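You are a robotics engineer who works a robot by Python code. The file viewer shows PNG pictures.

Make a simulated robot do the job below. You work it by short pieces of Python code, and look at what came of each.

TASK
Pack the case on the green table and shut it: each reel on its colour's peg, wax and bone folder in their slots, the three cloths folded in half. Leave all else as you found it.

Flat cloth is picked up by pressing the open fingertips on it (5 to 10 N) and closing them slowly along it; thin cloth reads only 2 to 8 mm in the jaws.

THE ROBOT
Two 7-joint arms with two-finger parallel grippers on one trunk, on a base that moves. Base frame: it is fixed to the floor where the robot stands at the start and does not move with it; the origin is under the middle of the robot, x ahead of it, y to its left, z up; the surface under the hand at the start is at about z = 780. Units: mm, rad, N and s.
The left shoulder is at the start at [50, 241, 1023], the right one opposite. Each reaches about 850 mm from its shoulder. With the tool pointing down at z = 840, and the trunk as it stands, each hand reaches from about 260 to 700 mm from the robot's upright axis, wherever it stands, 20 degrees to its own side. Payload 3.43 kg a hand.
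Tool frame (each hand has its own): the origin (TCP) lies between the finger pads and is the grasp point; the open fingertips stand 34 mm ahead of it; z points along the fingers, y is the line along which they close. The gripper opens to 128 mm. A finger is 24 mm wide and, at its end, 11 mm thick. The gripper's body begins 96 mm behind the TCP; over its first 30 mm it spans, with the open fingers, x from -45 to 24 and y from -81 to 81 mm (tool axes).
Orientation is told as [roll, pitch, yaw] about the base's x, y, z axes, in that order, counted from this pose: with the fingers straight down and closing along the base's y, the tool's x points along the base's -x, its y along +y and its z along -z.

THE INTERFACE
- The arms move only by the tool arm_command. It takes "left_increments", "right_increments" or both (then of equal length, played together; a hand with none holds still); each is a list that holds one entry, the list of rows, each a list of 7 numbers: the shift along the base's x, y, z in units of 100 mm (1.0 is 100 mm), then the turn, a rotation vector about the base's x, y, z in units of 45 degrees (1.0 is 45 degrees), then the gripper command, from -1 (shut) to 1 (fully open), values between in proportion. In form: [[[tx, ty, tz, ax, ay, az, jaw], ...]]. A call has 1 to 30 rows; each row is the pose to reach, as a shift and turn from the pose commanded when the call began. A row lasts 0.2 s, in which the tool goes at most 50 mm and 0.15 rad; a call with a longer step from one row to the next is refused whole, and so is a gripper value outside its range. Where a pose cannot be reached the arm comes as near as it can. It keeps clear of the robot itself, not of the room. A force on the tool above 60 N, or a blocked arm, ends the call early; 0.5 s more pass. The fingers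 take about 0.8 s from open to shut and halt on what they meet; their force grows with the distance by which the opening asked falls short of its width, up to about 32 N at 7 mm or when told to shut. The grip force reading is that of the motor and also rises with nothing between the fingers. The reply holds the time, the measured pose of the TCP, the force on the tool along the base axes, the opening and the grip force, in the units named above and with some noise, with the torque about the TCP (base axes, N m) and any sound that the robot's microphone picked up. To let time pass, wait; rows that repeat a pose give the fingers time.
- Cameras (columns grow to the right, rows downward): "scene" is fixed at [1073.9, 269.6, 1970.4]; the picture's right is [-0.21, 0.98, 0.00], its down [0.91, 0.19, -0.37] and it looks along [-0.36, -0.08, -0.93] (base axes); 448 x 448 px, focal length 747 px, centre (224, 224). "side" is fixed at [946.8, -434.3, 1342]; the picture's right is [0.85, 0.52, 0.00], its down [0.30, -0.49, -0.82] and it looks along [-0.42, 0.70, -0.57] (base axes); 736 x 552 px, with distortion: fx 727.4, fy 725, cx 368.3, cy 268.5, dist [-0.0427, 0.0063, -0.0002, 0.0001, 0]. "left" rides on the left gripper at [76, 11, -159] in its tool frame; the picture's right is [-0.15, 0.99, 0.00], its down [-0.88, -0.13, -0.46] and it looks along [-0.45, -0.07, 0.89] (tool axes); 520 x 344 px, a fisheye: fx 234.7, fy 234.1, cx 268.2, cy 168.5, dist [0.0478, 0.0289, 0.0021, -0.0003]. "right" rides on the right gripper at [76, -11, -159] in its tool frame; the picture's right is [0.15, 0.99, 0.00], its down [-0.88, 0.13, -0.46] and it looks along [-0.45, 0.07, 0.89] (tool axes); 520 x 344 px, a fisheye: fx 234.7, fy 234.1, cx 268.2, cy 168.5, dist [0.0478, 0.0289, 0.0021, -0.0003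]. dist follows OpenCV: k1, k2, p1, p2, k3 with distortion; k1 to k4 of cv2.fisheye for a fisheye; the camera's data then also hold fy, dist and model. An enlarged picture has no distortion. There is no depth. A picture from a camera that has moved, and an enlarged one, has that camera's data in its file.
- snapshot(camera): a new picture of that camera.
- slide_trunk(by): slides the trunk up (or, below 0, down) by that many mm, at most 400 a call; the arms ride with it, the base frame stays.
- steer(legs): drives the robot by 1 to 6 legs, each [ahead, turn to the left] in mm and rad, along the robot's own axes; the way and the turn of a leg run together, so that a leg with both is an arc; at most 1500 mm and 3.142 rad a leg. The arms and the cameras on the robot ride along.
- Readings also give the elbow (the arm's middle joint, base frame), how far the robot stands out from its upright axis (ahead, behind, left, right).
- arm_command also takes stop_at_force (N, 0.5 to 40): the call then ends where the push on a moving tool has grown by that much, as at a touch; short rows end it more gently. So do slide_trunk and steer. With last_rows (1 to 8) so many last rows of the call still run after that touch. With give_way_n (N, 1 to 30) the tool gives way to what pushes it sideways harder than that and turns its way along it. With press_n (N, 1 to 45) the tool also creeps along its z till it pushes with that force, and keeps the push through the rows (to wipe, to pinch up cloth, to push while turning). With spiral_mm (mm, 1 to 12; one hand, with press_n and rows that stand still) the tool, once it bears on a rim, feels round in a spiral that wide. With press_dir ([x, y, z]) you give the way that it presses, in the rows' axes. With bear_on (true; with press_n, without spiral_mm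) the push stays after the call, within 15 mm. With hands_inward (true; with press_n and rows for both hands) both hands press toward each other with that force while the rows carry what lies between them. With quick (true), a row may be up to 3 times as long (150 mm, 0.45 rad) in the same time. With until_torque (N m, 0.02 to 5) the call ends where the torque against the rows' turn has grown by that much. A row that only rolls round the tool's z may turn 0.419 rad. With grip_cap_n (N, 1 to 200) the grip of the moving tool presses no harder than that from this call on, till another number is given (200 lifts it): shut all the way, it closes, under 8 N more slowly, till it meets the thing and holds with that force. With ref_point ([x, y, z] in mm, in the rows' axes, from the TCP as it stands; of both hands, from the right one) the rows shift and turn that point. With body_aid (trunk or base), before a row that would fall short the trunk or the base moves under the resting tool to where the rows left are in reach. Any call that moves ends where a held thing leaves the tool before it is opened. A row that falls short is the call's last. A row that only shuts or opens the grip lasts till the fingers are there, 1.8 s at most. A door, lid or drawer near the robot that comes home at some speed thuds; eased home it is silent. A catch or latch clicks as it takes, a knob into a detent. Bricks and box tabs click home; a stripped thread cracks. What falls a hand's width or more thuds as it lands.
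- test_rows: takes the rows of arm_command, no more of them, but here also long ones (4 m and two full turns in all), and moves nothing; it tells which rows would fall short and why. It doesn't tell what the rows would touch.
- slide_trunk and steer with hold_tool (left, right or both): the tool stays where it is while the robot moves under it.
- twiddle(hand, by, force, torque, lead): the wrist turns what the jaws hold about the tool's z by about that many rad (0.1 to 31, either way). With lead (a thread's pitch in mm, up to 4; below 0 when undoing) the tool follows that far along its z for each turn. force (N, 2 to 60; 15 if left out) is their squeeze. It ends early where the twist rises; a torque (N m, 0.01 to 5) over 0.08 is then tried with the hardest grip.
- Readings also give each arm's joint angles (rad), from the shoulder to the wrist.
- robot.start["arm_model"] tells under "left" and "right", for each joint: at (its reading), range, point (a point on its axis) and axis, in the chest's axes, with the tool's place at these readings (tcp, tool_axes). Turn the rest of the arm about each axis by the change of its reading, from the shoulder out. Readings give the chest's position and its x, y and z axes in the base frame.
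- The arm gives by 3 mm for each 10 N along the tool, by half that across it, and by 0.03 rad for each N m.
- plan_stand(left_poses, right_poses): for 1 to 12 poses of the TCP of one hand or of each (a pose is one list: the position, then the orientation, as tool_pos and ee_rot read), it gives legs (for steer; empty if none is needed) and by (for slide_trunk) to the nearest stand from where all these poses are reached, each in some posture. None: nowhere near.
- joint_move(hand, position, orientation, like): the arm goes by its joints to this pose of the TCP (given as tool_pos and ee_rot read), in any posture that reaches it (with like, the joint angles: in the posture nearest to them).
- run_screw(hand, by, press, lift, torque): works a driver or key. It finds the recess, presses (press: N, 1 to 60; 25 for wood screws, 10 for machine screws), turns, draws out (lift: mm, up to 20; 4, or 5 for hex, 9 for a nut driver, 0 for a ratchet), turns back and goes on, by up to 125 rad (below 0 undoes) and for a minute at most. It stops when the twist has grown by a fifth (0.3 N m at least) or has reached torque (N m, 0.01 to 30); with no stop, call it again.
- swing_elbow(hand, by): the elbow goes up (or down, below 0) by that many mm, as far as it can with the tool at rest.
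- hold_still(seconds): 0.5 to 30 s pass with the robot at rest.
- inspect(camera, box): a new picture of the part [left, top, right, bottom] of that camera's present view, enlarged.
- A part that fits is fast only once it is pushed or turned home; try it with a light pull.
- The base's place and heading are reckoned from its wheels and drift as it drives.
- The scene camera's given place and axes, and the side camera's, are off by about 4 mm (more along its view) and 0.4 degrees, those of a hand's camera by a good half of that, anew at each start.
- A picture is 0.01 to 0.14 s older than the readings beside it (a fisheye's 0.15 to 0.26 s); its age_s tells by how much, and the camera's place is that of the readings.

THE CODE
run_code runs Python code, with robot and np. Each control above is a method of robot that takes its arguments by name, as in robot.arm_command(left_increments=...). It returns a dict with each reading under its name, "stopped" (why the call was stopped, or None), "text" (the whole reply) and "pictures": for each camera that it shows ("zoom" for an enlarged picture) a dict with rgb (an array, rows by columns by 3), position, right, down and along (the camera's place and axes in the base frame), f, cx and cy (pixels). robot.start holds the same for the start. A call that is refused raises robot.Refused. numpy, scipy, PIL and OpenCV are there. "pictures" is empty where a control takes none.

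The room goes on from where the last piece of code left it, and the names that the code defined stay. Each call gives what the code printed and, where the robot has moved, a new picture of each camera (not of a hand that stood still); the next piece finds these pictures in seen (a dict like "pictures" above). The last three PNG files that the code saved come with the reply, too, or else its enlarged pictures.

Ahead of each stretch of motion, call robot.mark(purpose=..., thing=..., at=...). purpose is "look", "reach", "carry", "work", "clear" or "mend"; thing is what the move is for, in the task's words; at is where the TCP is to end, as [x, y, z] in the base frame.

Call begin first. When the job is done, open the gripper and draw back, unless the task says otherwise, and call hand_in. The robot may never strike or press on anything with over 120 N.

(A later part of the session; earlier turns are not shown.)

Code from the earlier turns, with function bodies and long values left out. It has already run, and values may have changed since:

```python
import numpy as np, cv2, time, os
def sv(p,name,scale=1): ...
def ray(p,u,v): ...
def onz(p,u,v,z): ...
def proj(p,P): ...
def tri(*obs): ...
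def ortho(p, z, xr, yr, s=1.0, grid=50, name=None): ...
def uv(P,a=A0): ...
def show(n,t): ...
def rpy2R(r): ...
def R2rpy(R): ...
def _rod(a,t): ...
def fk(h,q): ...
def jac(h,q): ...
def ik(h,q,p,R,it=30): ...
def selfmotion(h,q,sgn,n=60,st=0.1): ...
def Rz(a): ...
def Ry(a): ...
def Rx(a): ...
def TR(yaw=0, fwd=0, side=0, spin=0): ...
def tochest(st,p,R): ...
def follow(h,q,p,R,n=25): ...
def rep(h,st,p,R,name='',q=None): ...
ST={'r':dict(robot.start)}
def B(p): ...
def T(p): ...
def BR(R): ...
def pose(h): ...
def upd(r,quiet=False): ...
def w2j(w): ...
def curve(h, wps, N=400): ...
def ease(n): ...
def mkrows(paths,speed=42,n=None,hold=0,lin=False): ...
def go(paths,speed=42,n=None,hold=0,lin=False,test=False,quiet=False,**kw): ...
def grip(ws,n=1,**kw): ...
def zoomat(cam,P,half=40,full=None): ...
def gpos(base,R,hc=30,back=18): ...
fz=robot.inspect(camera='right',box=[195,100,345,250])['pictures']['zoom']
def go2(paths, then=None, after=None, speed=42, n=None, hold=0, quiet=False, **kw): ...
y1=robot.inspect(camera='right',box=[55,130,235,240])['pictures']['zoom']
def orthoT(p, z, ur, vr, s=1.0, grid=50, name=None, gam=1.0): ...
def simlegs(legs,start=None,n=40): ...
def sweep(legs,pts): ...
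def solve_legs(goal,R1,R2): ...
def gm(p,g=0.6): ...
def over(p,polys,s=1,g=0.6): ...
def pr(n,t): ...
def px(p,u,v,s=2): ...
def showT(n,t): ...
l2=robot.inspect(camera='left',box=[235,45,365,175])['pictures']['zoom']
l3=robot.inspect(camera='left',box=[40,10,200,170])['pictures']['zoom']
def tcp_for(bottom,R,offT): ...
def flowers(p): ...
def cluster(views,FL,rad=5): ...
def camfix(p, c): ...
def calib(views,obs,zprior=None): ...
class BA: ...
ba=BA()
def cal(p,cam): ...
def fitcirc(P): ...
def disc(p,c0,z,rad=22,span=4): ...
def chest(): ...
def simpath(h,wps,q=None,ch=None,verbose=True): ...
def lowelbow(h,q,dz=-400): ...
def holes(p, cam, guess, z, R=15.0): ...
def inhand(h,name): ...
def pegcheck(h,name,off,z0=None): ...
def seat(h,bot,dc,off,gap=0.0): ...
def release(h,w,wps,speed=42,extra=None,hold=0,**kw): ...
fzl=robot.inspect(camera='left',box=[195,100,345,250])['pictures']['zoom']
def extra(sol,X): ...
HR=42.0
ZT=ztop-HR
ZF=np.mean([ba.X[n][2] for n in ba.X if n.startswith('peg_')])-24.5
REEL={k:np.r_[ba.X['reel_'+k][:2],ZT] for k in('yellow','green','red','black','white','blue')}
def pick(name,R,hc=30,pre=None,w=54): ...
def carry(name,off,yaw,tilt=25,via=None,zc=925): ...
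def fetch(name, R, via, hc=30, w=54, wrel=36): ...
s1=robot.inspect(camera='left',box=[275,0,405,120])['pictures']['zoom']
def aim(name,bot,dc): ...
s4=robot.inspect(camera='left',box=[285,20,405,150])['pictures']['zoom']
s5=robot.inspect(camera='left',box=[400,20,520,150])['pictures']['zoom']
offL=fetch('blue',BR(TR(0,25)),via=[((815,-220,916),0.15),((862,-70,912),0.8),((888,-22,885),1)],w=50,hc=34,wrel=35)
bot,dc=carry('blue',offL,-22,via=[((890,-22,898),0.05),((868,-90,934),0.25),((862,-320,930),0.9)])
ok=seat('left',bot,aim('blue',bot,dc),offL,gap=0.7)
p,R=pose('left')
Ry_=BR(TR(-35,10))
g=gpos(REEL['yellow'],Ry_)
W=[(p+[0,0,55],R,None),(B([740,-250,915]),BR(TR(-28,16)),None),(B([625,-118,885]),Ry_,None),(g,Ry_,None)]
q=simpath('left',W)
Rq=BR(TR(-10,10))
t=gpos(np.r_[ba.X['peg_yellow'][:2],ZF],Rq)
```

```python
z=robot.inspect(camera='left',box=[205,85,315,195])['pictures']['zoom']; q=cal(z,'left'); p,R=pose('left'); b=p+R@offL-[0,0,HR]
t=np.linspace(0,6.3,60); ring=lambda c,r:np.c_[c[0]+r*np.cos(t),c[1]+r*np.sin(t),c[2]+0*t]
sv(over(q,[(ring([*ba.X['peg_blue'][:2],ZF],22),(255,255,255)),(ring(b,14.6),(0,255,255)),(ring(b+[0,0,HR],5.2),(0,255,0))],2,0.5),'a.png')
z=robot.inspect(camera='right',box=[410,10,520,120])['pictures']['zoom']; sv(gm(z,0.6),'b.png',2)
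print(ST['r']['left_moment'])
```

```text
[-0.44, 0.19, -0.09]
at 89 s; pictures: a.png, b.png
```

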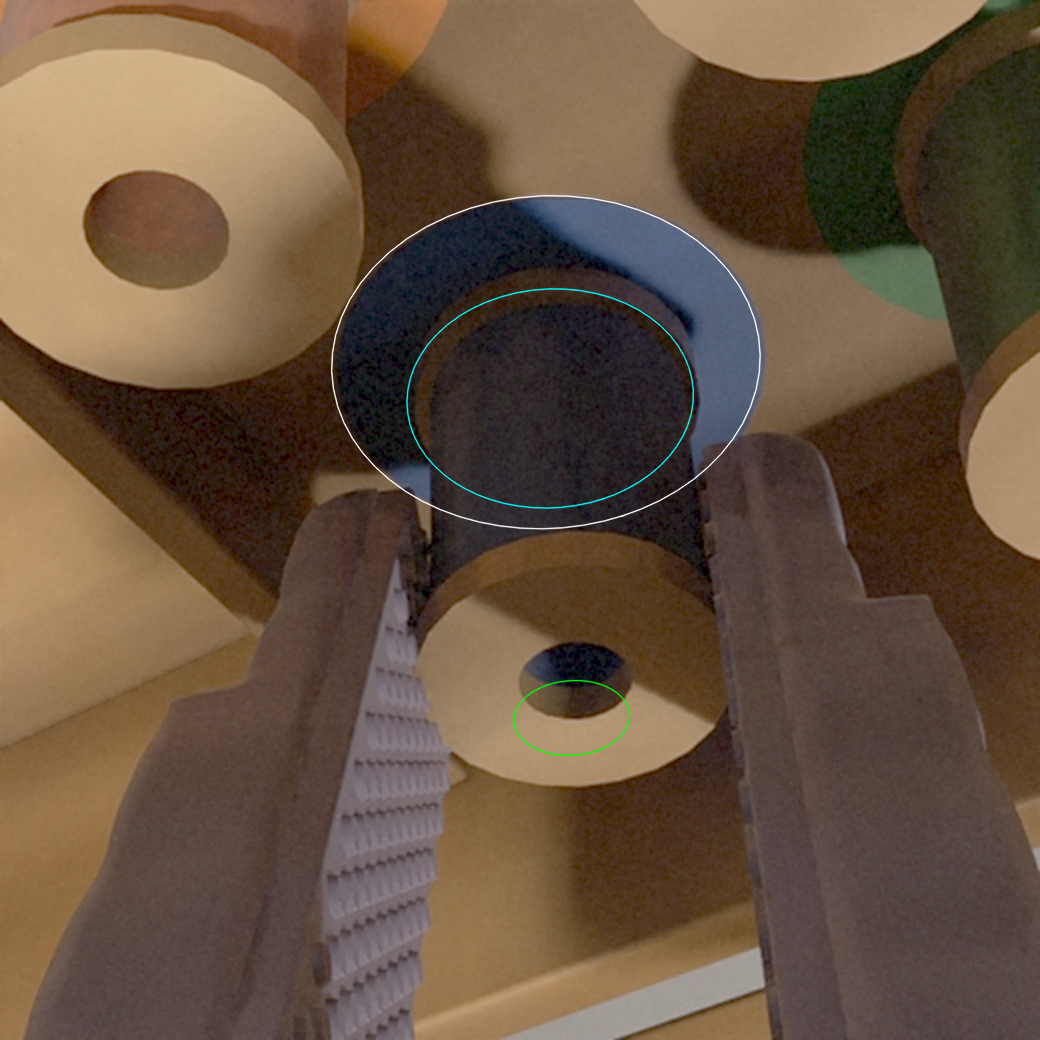

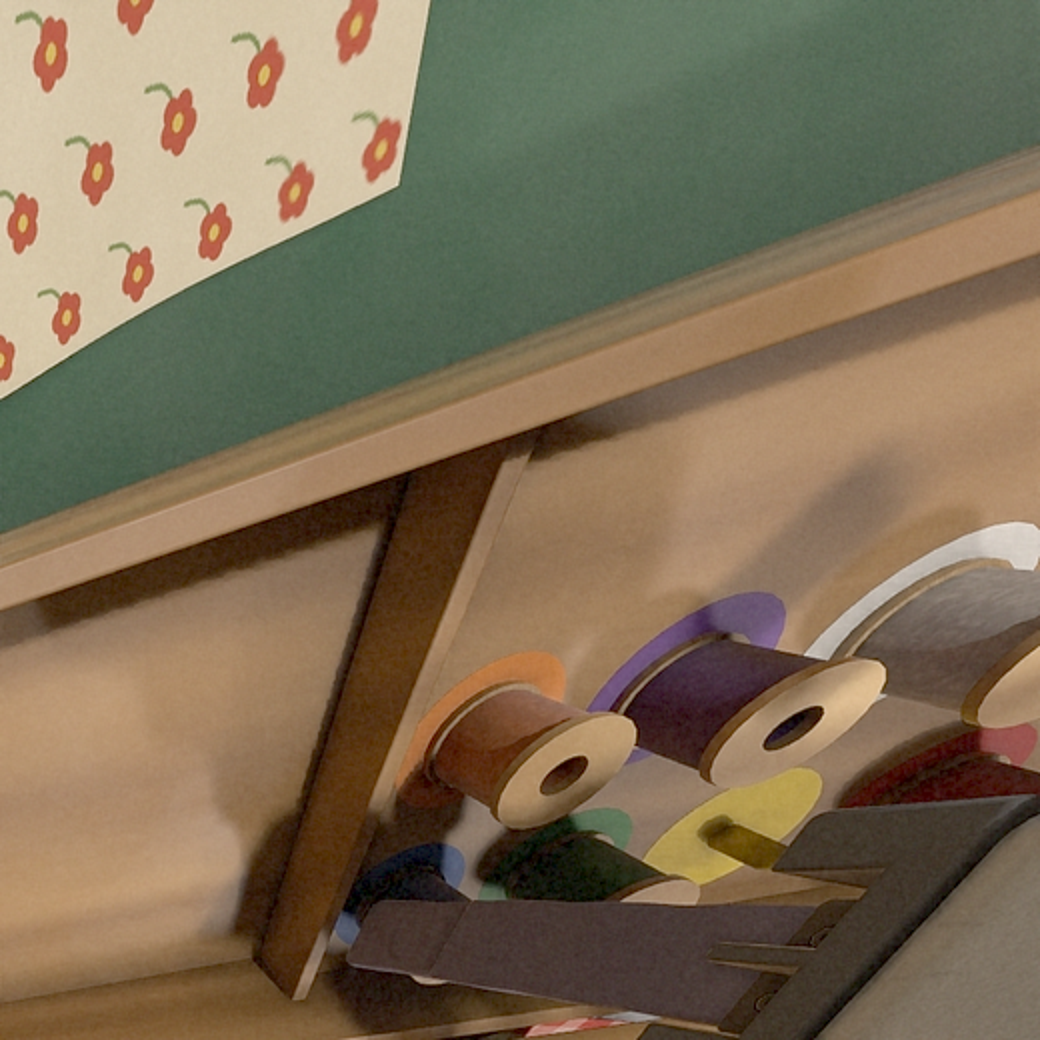

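```python
offL=fetch('yellow',Ry_,via=[((790,-305,916),0.25),((715,-220,913),0.6),((630,-122,882),1)],w=52,hc=30,wrel=34)
assert 24<ST['r']['left_gripper_width']<31
bot,dc=carry('yellow',offL,-8,tilt=10,via=[((640,-122,895),0.05),((725,-175,930),0.4),((835,-258,928),0.9)])
```

```text
t 90.9 stopped: None base [298.4, -160.7, -0.139] chest [298.4, -158.7, 1182.5]
  left T [ 864.5 -385.2  911.4] rot [ -0.2 -25.  -13.1] F [0.6, 1.0, -0.4] w 33.6 g 0.1 elb [ 689.  -65. 1188.] q [ 1.6   0.11 -1.82  1.18  1.3  -1.12  1.1 ]
  right T [ 847.8 -610.2  945.6] rot [  0.5 -25.  -13.2] F [-1.2, -2.0, -1.4] w 34.6 g 0.0 elb [ 468. -654. 1111.] q [ 1.28  0.5  -1.13  1.22 -2.2   1.42 -2.43]
   ["left joints allow a turn about the tool's z of: [4.014, -1.92]"]
t 95.2 stopped: None base [298.4, -160.7, -0.139] chest [298.4, -158.7, 1182.2]
  left T [ 609.2 -104.4  827.1] rot [  0.2 -10.3 -26. ] F [0.0, 0.8, -0.5] w 27.5 g 13.0 elb [ 644.  189. 1172.] q [ 1.58  0.96 -2.16  2.46  0.91 -1.17  1.35]
  right T [ 847.9 -610.2  945.7] rot [  0.5 -25.  -13.1] F [-0.8, -0.9, 0.1] w 34.6 g 0.0 elb [ 468. -654. 1111.] q [ 1.28  0.5  -1.13  1.22 -2.2   1.42 -2.43]
   ["left joints allow a turn about the tool's z of: [4.538, -1.745]"]
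yellow in tool [-2.85  0.05  5.76] score 0.91 at [ 612.4 -106.5  821.9] map [ 611.4 -105.9  779.9]
t 98.1 stopped: None base [298.4, -160.6, -0.139] chest [298.4, -158.7, 1181.9]
  left T [ 877.6 -285.9  904.1] rot [ 0.3 -9.9  0.8] F [0.3, 0.8, 0.7] w 27.5 g 18.7 elb [ 697.  -22. 1196.] q [ 1.64  0.25 -1.86  1.12  1.59 -1.27  1.04]
  right T [ 847.9 -610.2  945.8] rot [  0.4 -25.  -13.1] F [-0.9, -1.4, -0.8] w 34.6 g 0.0 elb [ 468. -654. 1111.] q [ 1.28  0.5  -1.13  1.22 -2.2   1.42 -2.43]
   ["left joints allow a turn about the tool's z of: [4.014, -1.92]"]
in-hand shift [0.3 0.2 0. ] | bottom [ 881.4 -286.4  856.9] | disc [ 882.6 -286.5  808.3] r 22.3 n 68 | map [ 881.8 -286.5  832.9]
at 98 s; pictures: scene, left, side, b.png, a.png
```

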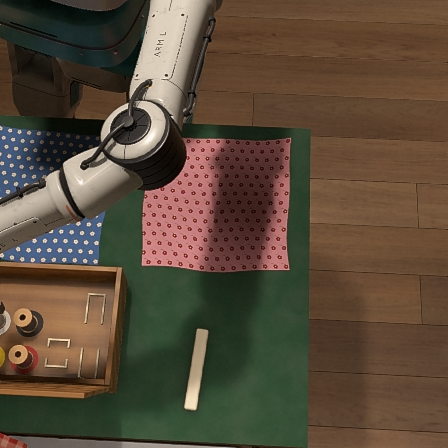

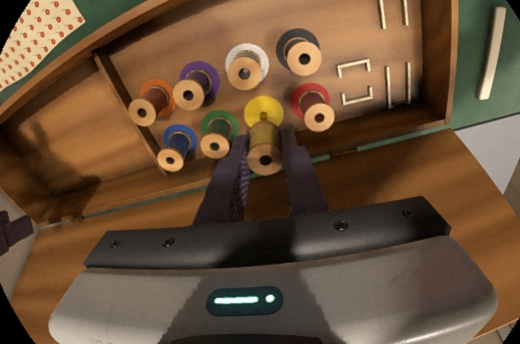

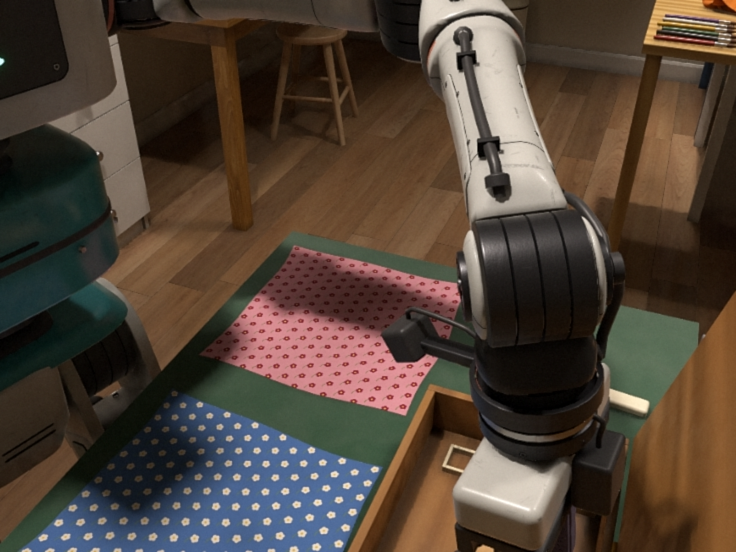

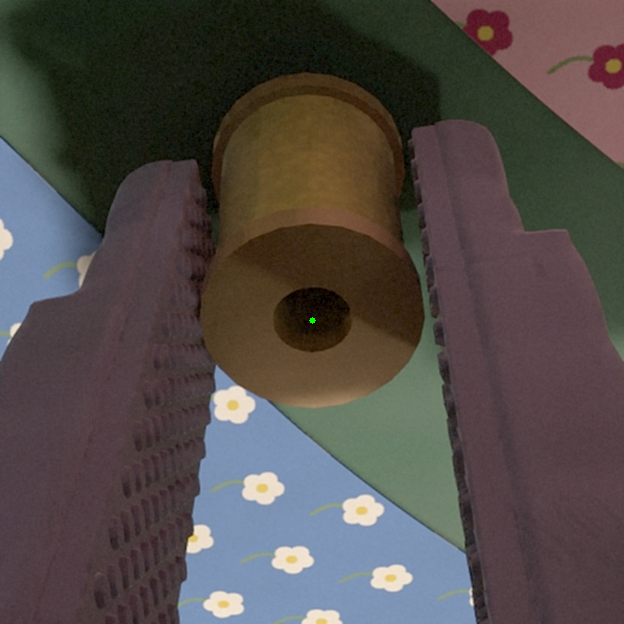

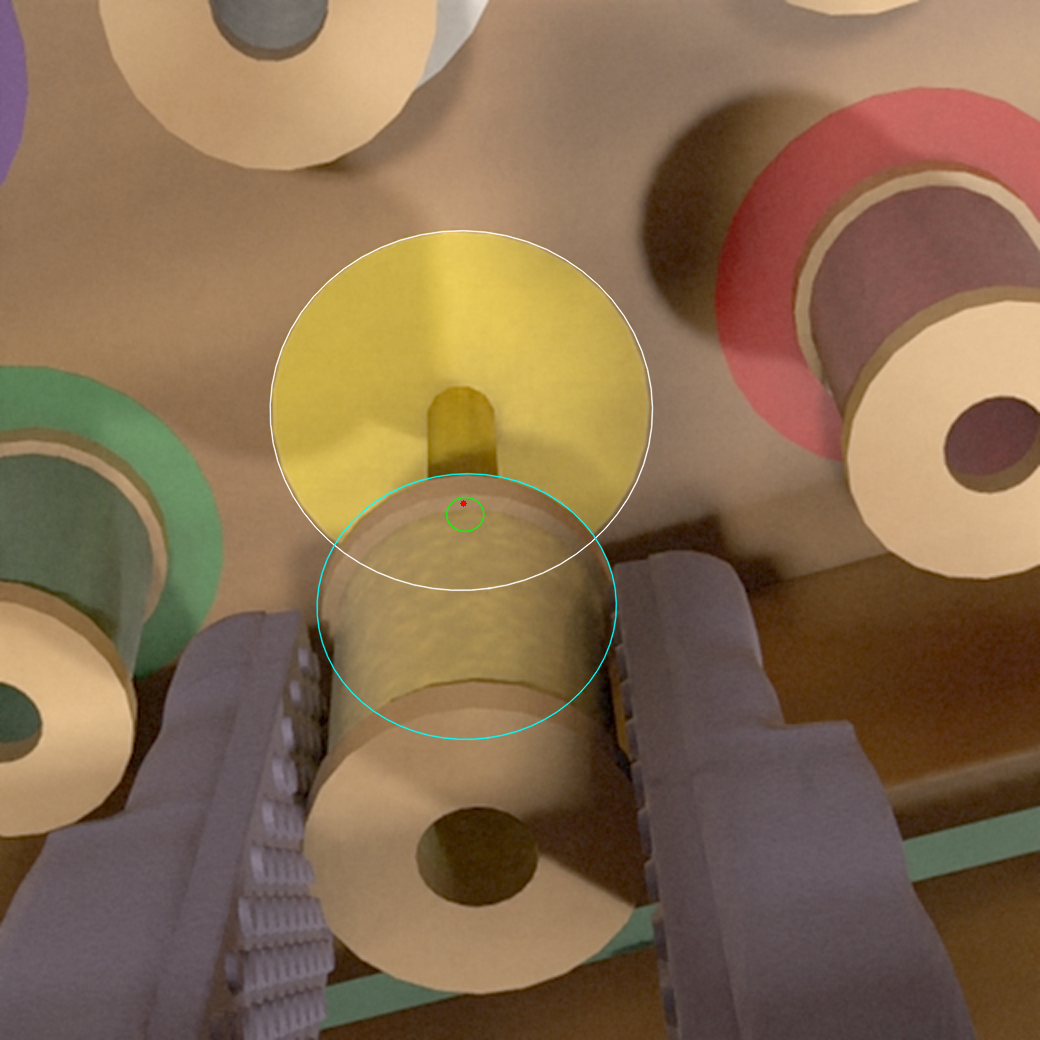

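```python
s6=robot.inspect(camera='left',box=[315,0,445,130])['pictures']['zoom']
s7=robot.inspect(camera='left',box=[420,0,520,115])['pictures']['zoom']
ok=seat('left',bot,aim('yellow',bot,dc),offL,gap=0.7); assert ok
def fx(p): return ba.fix(ba.idx(p))
def tile(ims,name):
    h=max(i.shape[0] for i in ims); sv(np.hstack([np.pad(i,((0,h-i.shape[0]),(0,4),(0,0))) for i in ims]),name)
tile([orthoT(fx(p),802,(520,600),(-460,-380),6,10,gam=0.7) for p in(fz,y1,l3)],'a.png')
tile([orthoT(cal(p,'left'),815,(755,920),(-210,-105),5.5,10,gam=0.7) for p in(s1,s4)],'b.png')
tile([orthoT(p,790,(790,950),(0,70),5.5,10,gam=0.9) for p in(fx(l2),fx(fzl),cal(s5,'left'),cal(s7,'left'))],'c.png')
```

```text
t 100.4 stopped: None base [298.4, -160.7, -0.139] chest [298.5, -158.8, 1181.8]
  left T [ 878.7 -285.5  856. ] rot [ 0.4 -9.9  0.8] F [-0.2, 1.0, -0.1] w 27.5 g 19.1 elb [ 696.  -28. 1169.] q [ 1.55  0.23 -1.87  1.07  1.54 -1.2   1.03]
  right T [ 847.9 -610.3  945.6] rot [  0.4 -25.  -13.2] F [-1.0, -1.9, -1.1] w 34.6 g 0.1 elb [ 468. -654. 1110.] q [ 1.28  0.5  -1.13  1.22 -2.2   1.42 -2.43]
   ["left joints allow a turn about the tool's z of: [4.014, -1.92]"]
bottom [ 882.4 -285.9  808.8]
at 100 s; pictures: scene, left, side, a.png, b.png, c.png
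```

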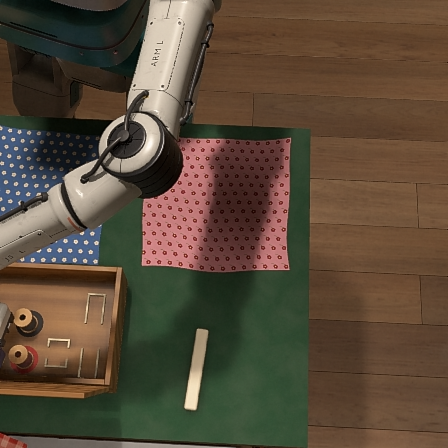

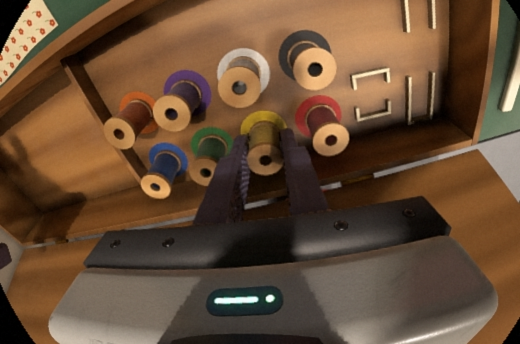

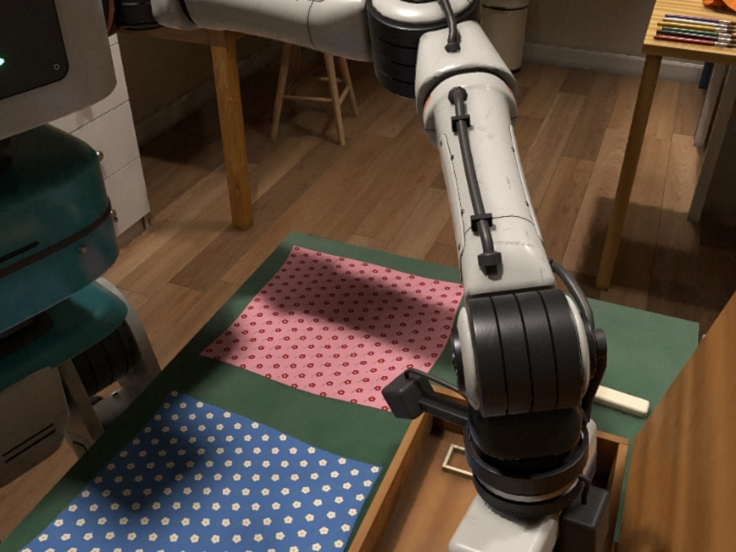

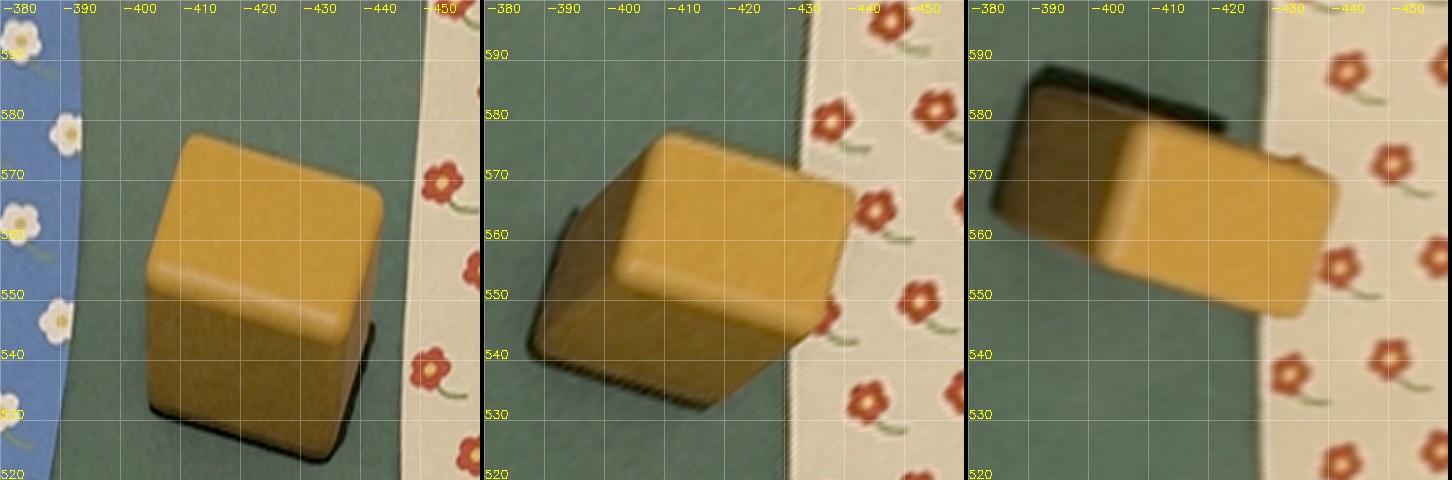

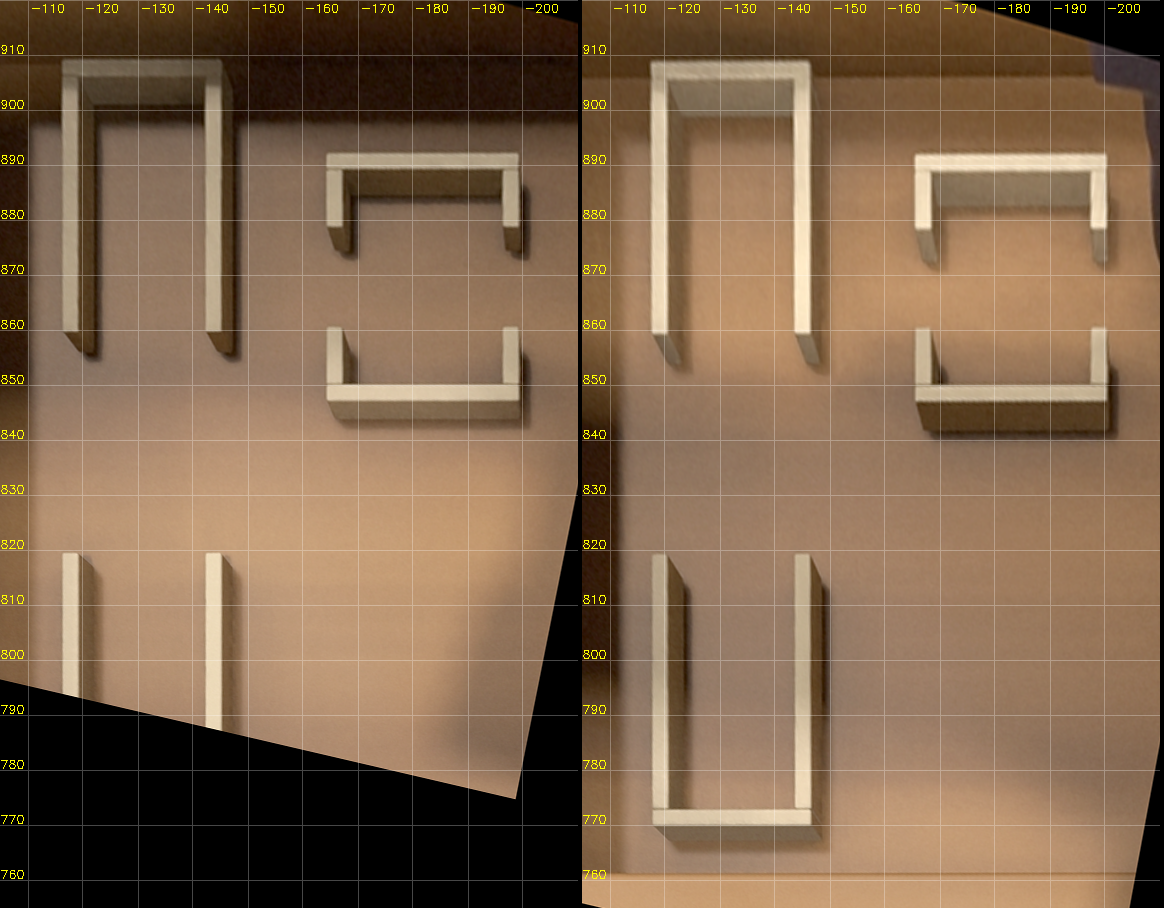

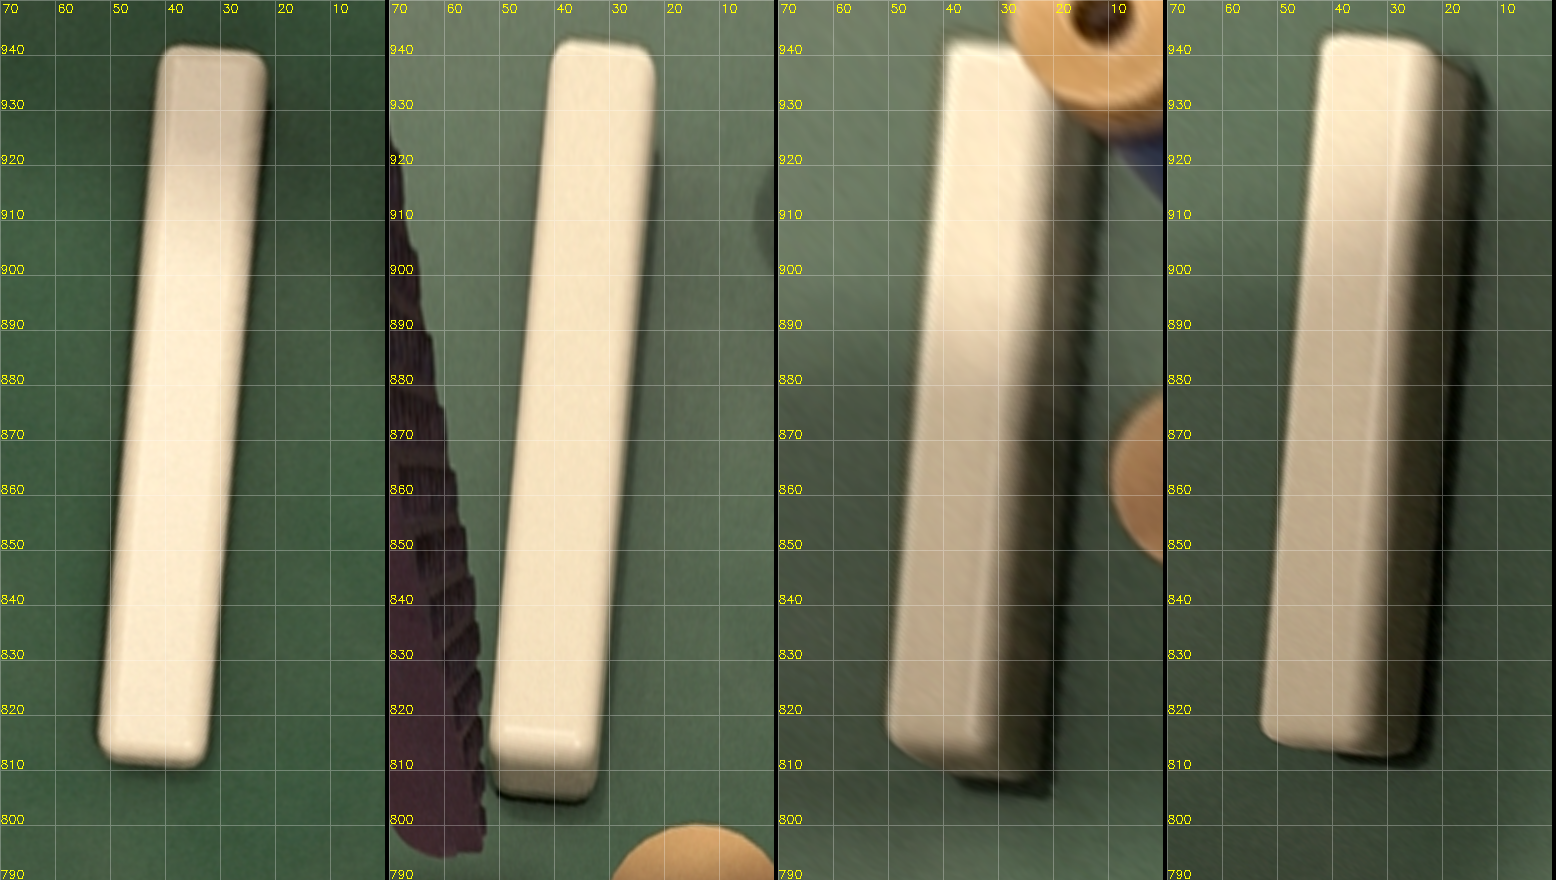

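```python
p,Ra=pose('left'); TW=12
Rw=BR(TR(-106.3,TW)); wax=B([562.6,-424.0,ZT])
# fingertip centre 12 mm above the table, on the wax's middle at 16 mm height
def tipgrasp(base,R,htip,hc): 
    return np.array(base)+[0,0,hc]+R[:,2]*((hc-htip)/-R[2,2]-34)
gw=tipgrasp(wax,Rw,11.5,16)
W=[(B([790,-320,918]),BR(TR(-35,11)),44),(B([680,-385,912]),BR(TR(-75,12)),48),(gw+B([8,6,50]),Rw,48),(gw,Rw,46)]
q=simpath('left',[(p+[0,0,52],Ra)]+W)
Rs=BR(TR(0,TW)); simpath('left',[(gw+[0,0,60],Rw),(B([700,-300,915]),BR(TR(-50,TW))),(B([866,-182,890]),Rs),(B([866,-182,853]),Rs)],q)
robot.mark(purpose='clear',thing='yellow reel',at=(p+[0,0,52]).round().tolist())
release('left',36,[(p+B([-2,0,30]),Ra,None),(p+B([-8,0,52]),Ra,None)],speed=34)
robot.mark(purpose='reach',thing='wax',at=gw.round().tolist())
go2({'left':W},then=0,speed=36,hold=1,grip_cap_n=12)
wz=robot.inspect(camera='left',box=[215,95,315,195])['pictures']['zoom']
def box(c,ax,L,S,z): 
    a=np.array([np.cos(ax),np.sin(ax),0]);b=np.array([-a[1],a[0],0]); c=np.array([c[0],c[1],z])
    return np.array([c+i*L/2*a+j*S/2*b for i,j in((1,1),(1,-1),(-1,-1),(-1,1),(1,1))])
sv(over(cal(wz,'left'),[(box(wax,np.radians(9-106.3),35.2,25.4,z),c) for z,c in((ZT,(0,255,255)),(ZT+21,(0,255,0)))],2),'a.png')
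```

```text
left [ 879. -285.  908.] q [ 1.63  0.25 -1.84  1.12  1.58 -1.29  1.03] elbow [ 697.  -22. 1196.] minv -28 err 0.0
   left [ 790. -320.  918.] q [ 1.68  0.3  -1.82  1.48  1.54 -1.24  0.88] elbow [ 697.   -5. 1209.] minv -19 err 0.0
   left [ 680. -385.  912.] q [ 1.65  0.18 -1.78  1.62  1.55 -1.18  0.44] elbow [ 693.  -44. 1202.] minv -44 err 0.0
   left [ 572. -412.  875.] q [ 1.57  0.03 -1.81  1.7   1.51 -1.12  0.13] elbow [ 682.  -89. 1177.] minv -89 err 0.0
   left [ 564. -418.  825.] q [ 1.48 -0.02 -1.89  1.64  1.43 -1.05  0.14] elbow [ 675. -102. 1149.] minv -102 err 0.0
   left [ 564. -418.  885.] q [ 1.59  0.   -1.79  1.7   1.53 -1.14  0.15] elbow [ 680.  -96. 1182.] minv -102 err 0.0
   left [ 700. -300.  915.] q [ 1.7   0.41 -1.83  1.87  1.45 -1.21  0.91] elbow [ 697.   29. 1214.] minv -86 err 0.0
   left [ 866. -182.  890.] q [ 1.65  0.58 -1.88  1.5   1.45 -1.24  1.25] elbow [ 691.   80. 1197.] minv 36 err 0.0
   left [ 866. -182.  853.] q [ 1.59  0.56 -1.91  1.46  1.41 -1.17  1.27] elbow [ 693.   75. 1179.] minv 75 err 0.0
t 101.9 stopped: None base [298.4, -160.7, -0.139] chest [298.4, -158.8, 1183.2]
  left T [ 870.3 -286.3  908.5] rot [  0.3 -10.    0.8] F [1.1, 0.8, 0.0] w 36.5 g 0.1 elb [ 697.  -18. 1201.] q [ 1.65  0.26 -1.86  1.16  1.59 -1.28  1.07]
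  right T [ 847.8 -610.2  945.4] rot [  0.5 -25.  -13.2] F [-0.8, -1.6, -1.7] w 34.6 g 0.1 elb [ 468. -654. 1111.] q [ 1.28  0.5  -1.13  1.22 -2.2   1.42 -2.43]
   ["left joints allow a turn about the tool's z of: [4.014, -1.92]"]
t 108.6 stopped: None base [298.4, -160.7, -0.139] chest [298.4, -158.8, 1183.0]
  left T [ 564.3 -417.8  824.7] rot [ -0.2 -11.7 -97.3] F [0.0, 1.1, 0.4] w 25.3 g 9.8 elb [ 675. -104. 1151.] q [ 1.48 -0.02 -1.89  1.63  1.44 -1.05  0.14]
  right T [ 847.9 -610.3  945.6] rot [  0.5 -25.  -13.2] F [-1.0, -2.5, -3.7] w 34.6 g 0.1 elb [ 468. -654. 1111.] q [ 1.28  0.5  -1.13  1.22 -2.2   1.42 -2.43]
   ["left joints allow a turn about the tool's z of: [3.142, -3.491]"]
at 109 s; pictures: scene, left, side, a.png
```

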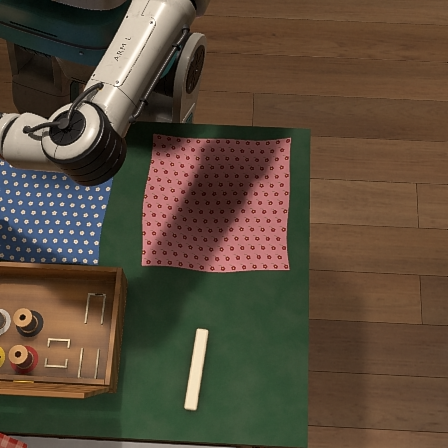

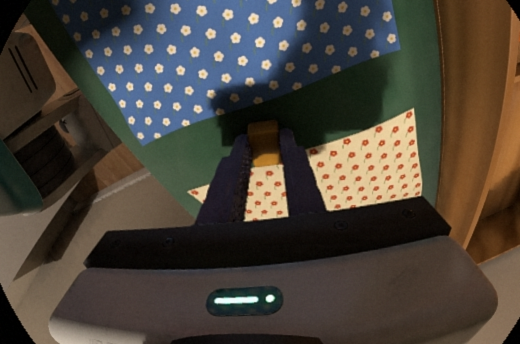

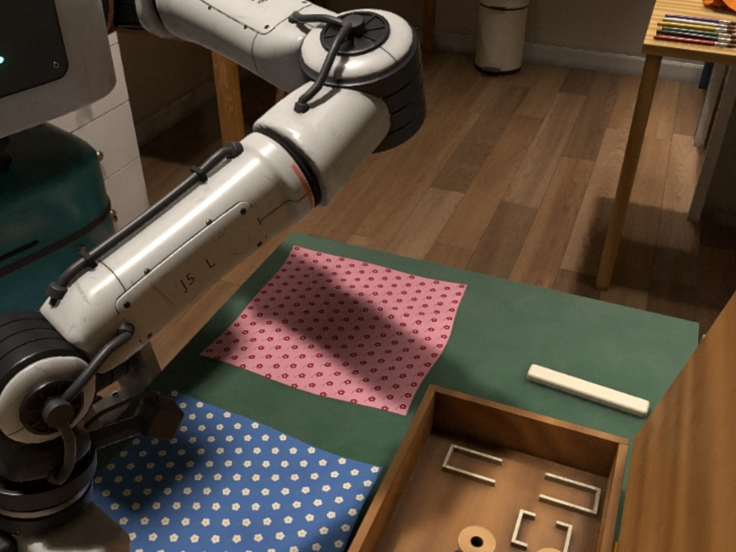

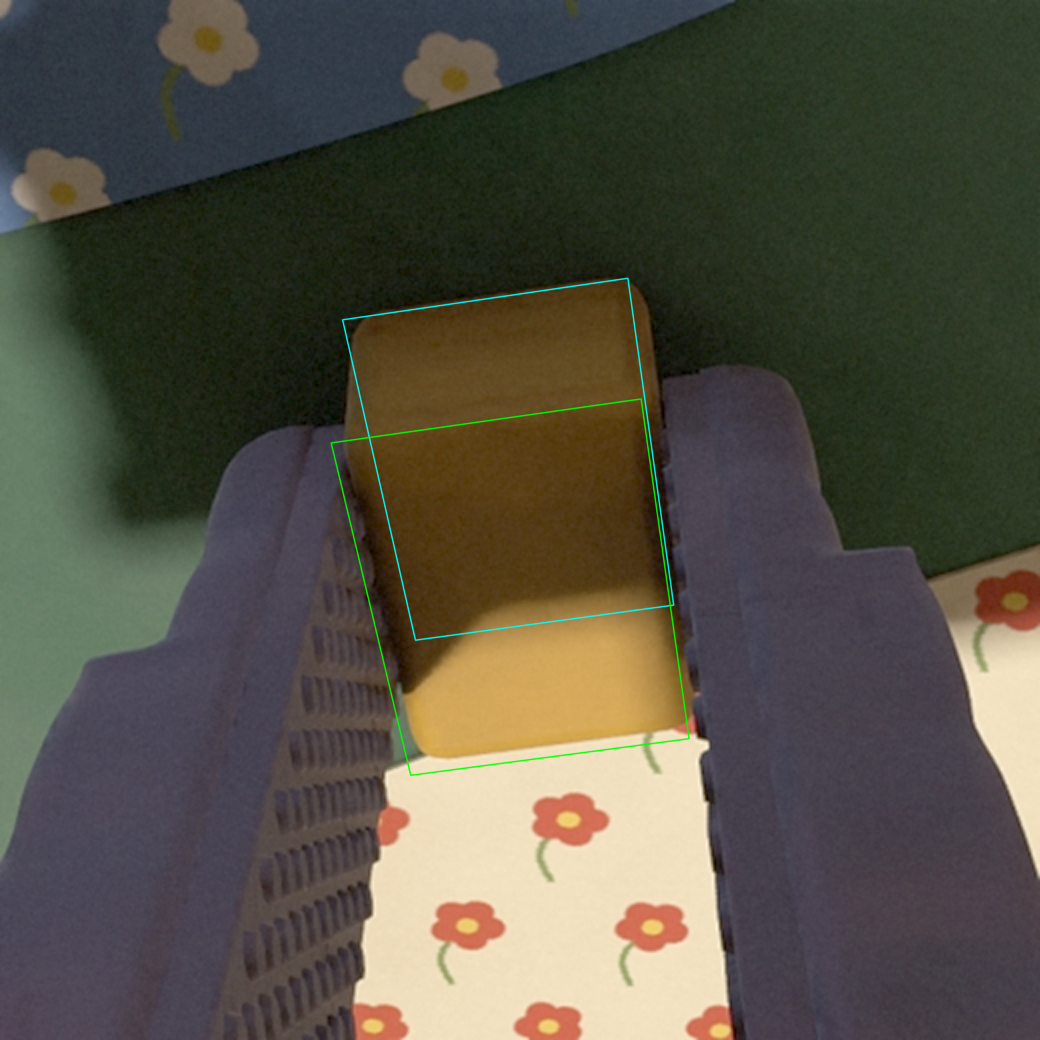

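```python
p,R=pose('left'); offW=R.T@(wax-p); offW[1]=0; offW[0]+=0.6; print(offW)
slotW=B([869.6,-182.3,ZF]); tgt=slotW+[0,0,20]-Rs@offW
W=[(p+B([2,2,28]),R,None),(B([610,-385,900]),BR(TR(-90,TW)),None),(B([720,-290,922]),BR(TR(-48,TW)),None),(B([835,-195,915]),BR(TR(-8,TW)),None),(tgt,Rs,None)]
robot.mark(purpose='carry',thing='wax',at=(tgt-[0,0,20]).round().tolist())
go({'left':W},speed=40,hold=2)
p,R=pose('left'); wb=p+R@offW; print(T(wb).round(1),np.degrees(np.arctan2(-R[0,1],R[1,1]))-9)
wz2=robot.inspect(camera='left',box=[215,85,315,185])['pictures']['zoom']; ax=np.arctan2(-R[0,1],R[1,1])
sv(over(cal(wz2,'left'),[(box(wb,ax,35.2,25.4,wb[2]),(0,255,255)),(box(wb,ax,35.2,25.4,wb[2]+21),(0,255,0)),(box(slotW,np.radians(9),39.2,29.3,ZF+7),(255,0,0))],2),'a.png')
```

```text
[ 3.39244825  0.         45.12275893]
t 113.3 stopped: None base [298.4, -160.6, -0.139] chest [298.4, -158.7, 1183.3]
  left T [ 863.4 -182.1  872.7] rot [  0.1 -12.4   9.2] F [-1.1, 0.8, -0.3] w 25.3 g 9.8 elb [ 693.   77. 1194.] q [ 1.64  0.57 -1.92  1.5   1.44 -1.19  1.28]
  right T [ 847.9 -610.2  945.6] rot [  0.4 -25.  -13.1] F [-1.1, -2.7, -3.9] w 34.6 g 0.1 elb [ 468. -654. 1111.] q [ 1.28  0.5  -1.13  1.22 -2.2   1.42 -2.43]
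   ["left joints allow a turn about the tool's z of: [4.189, -1.745]"]
[ 869.8 -182.   827.9] 0.2491802882772305
at 113 s; pictures: scene, left, side, a.png
```

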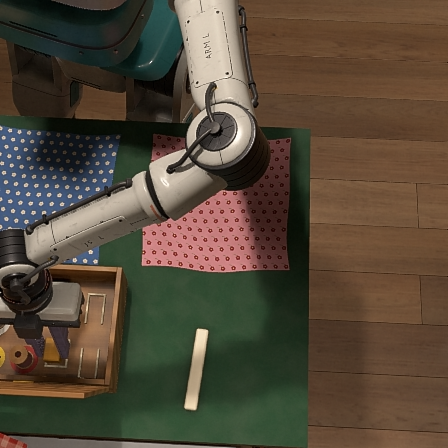

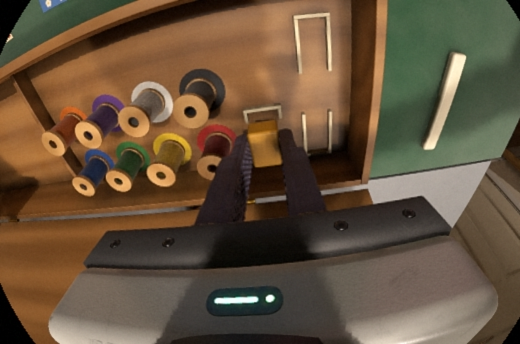

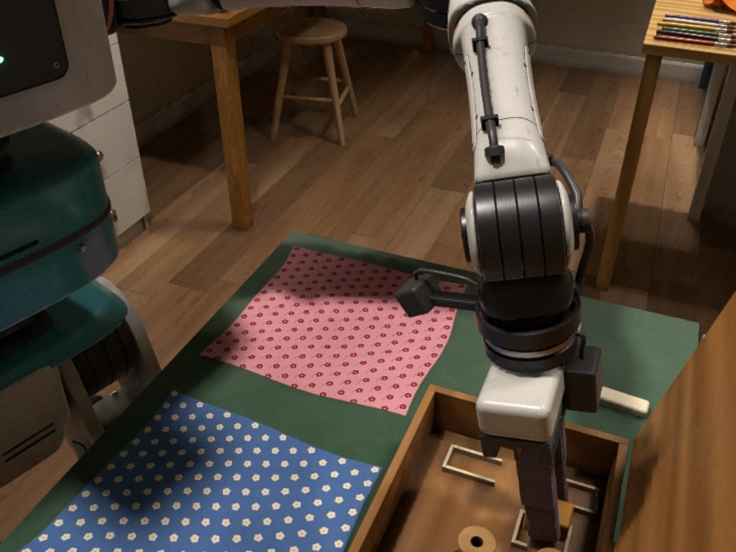

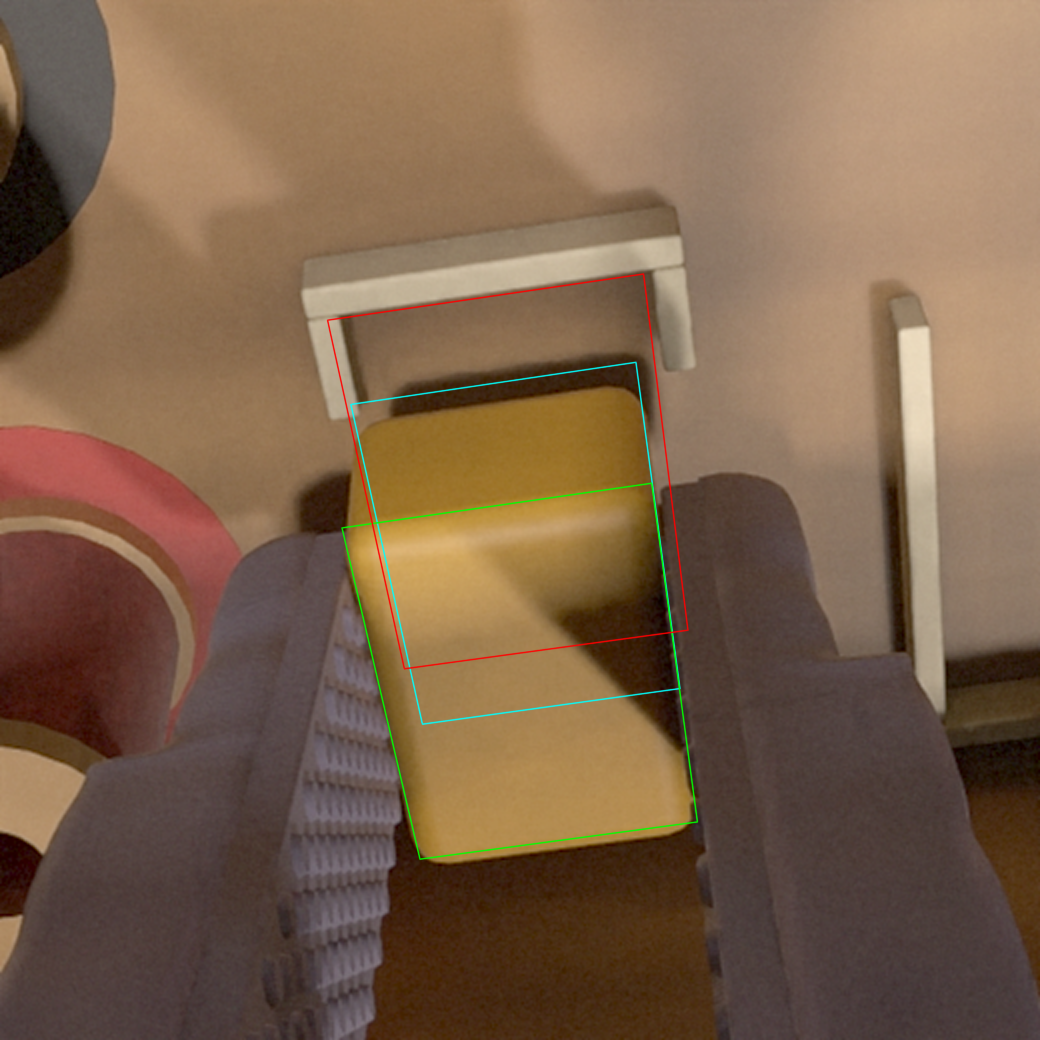

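```python
s8=robot.inspect(camera='left',box=[405,35,505,165])['pictures']['zoom']
p,R=pose('left'); d=B([-1.7,0.35,0])
go({'left':[(p+d+[0,0,-7],None,None),(p+d+[0,0,ZF+0.3-wb[2]],None,None)]},speed=5,lin=True,stop_at_force=7,hold=1)
p,R=pose('left'); print(T(p+R@offW).round(1))
wz3=robot.inspect(camera='left',box=[215,85,315,185])['pictures']['zoom']; sv(gm(wz3,0.7),'a.png',1.6)
sv(gm(robot.inspect(camera='scene',box=[10,310,110,400])['pictures']['zoom'],0.8),'b.png',1.6)
orthoT(cal(s8,'left'),790,(790,950),(0,70),5.5,10,name='c.png');
```

```text
t 114.7 stopped: None base [298.4, -160.7, -0.139] chest [298.4, -158.7, 1183.3]
  left T [ 861.6 -182.1  853.2] rot [  0.2 -12.3   9.3] F [-0.5, 0.9, -0.9] w 25.3 g 9.6 elb [ 693.   74. 1184.] q [ 1.6   0.56 -1.93  1.48  1.41 -1.16  1.3 ]
  right T [ 847.9 -610.3  945.6] rot [  0.4 -25.  -13.2] F [-1.1, -2.4, -4.0] w 34.6 g 0.1 elb [ 468. -654. 1111.] q [ 1.28  0.5  -1.13  1.22 -2.2   1.42 -2.43]
   ["left joints allow a turn about the tool's z of: [4.189, -1.745]"]
[ 867.9 -182.   808.4]
at 115 s; pictures: scene, left, side, a.png, b.png, c.png
```

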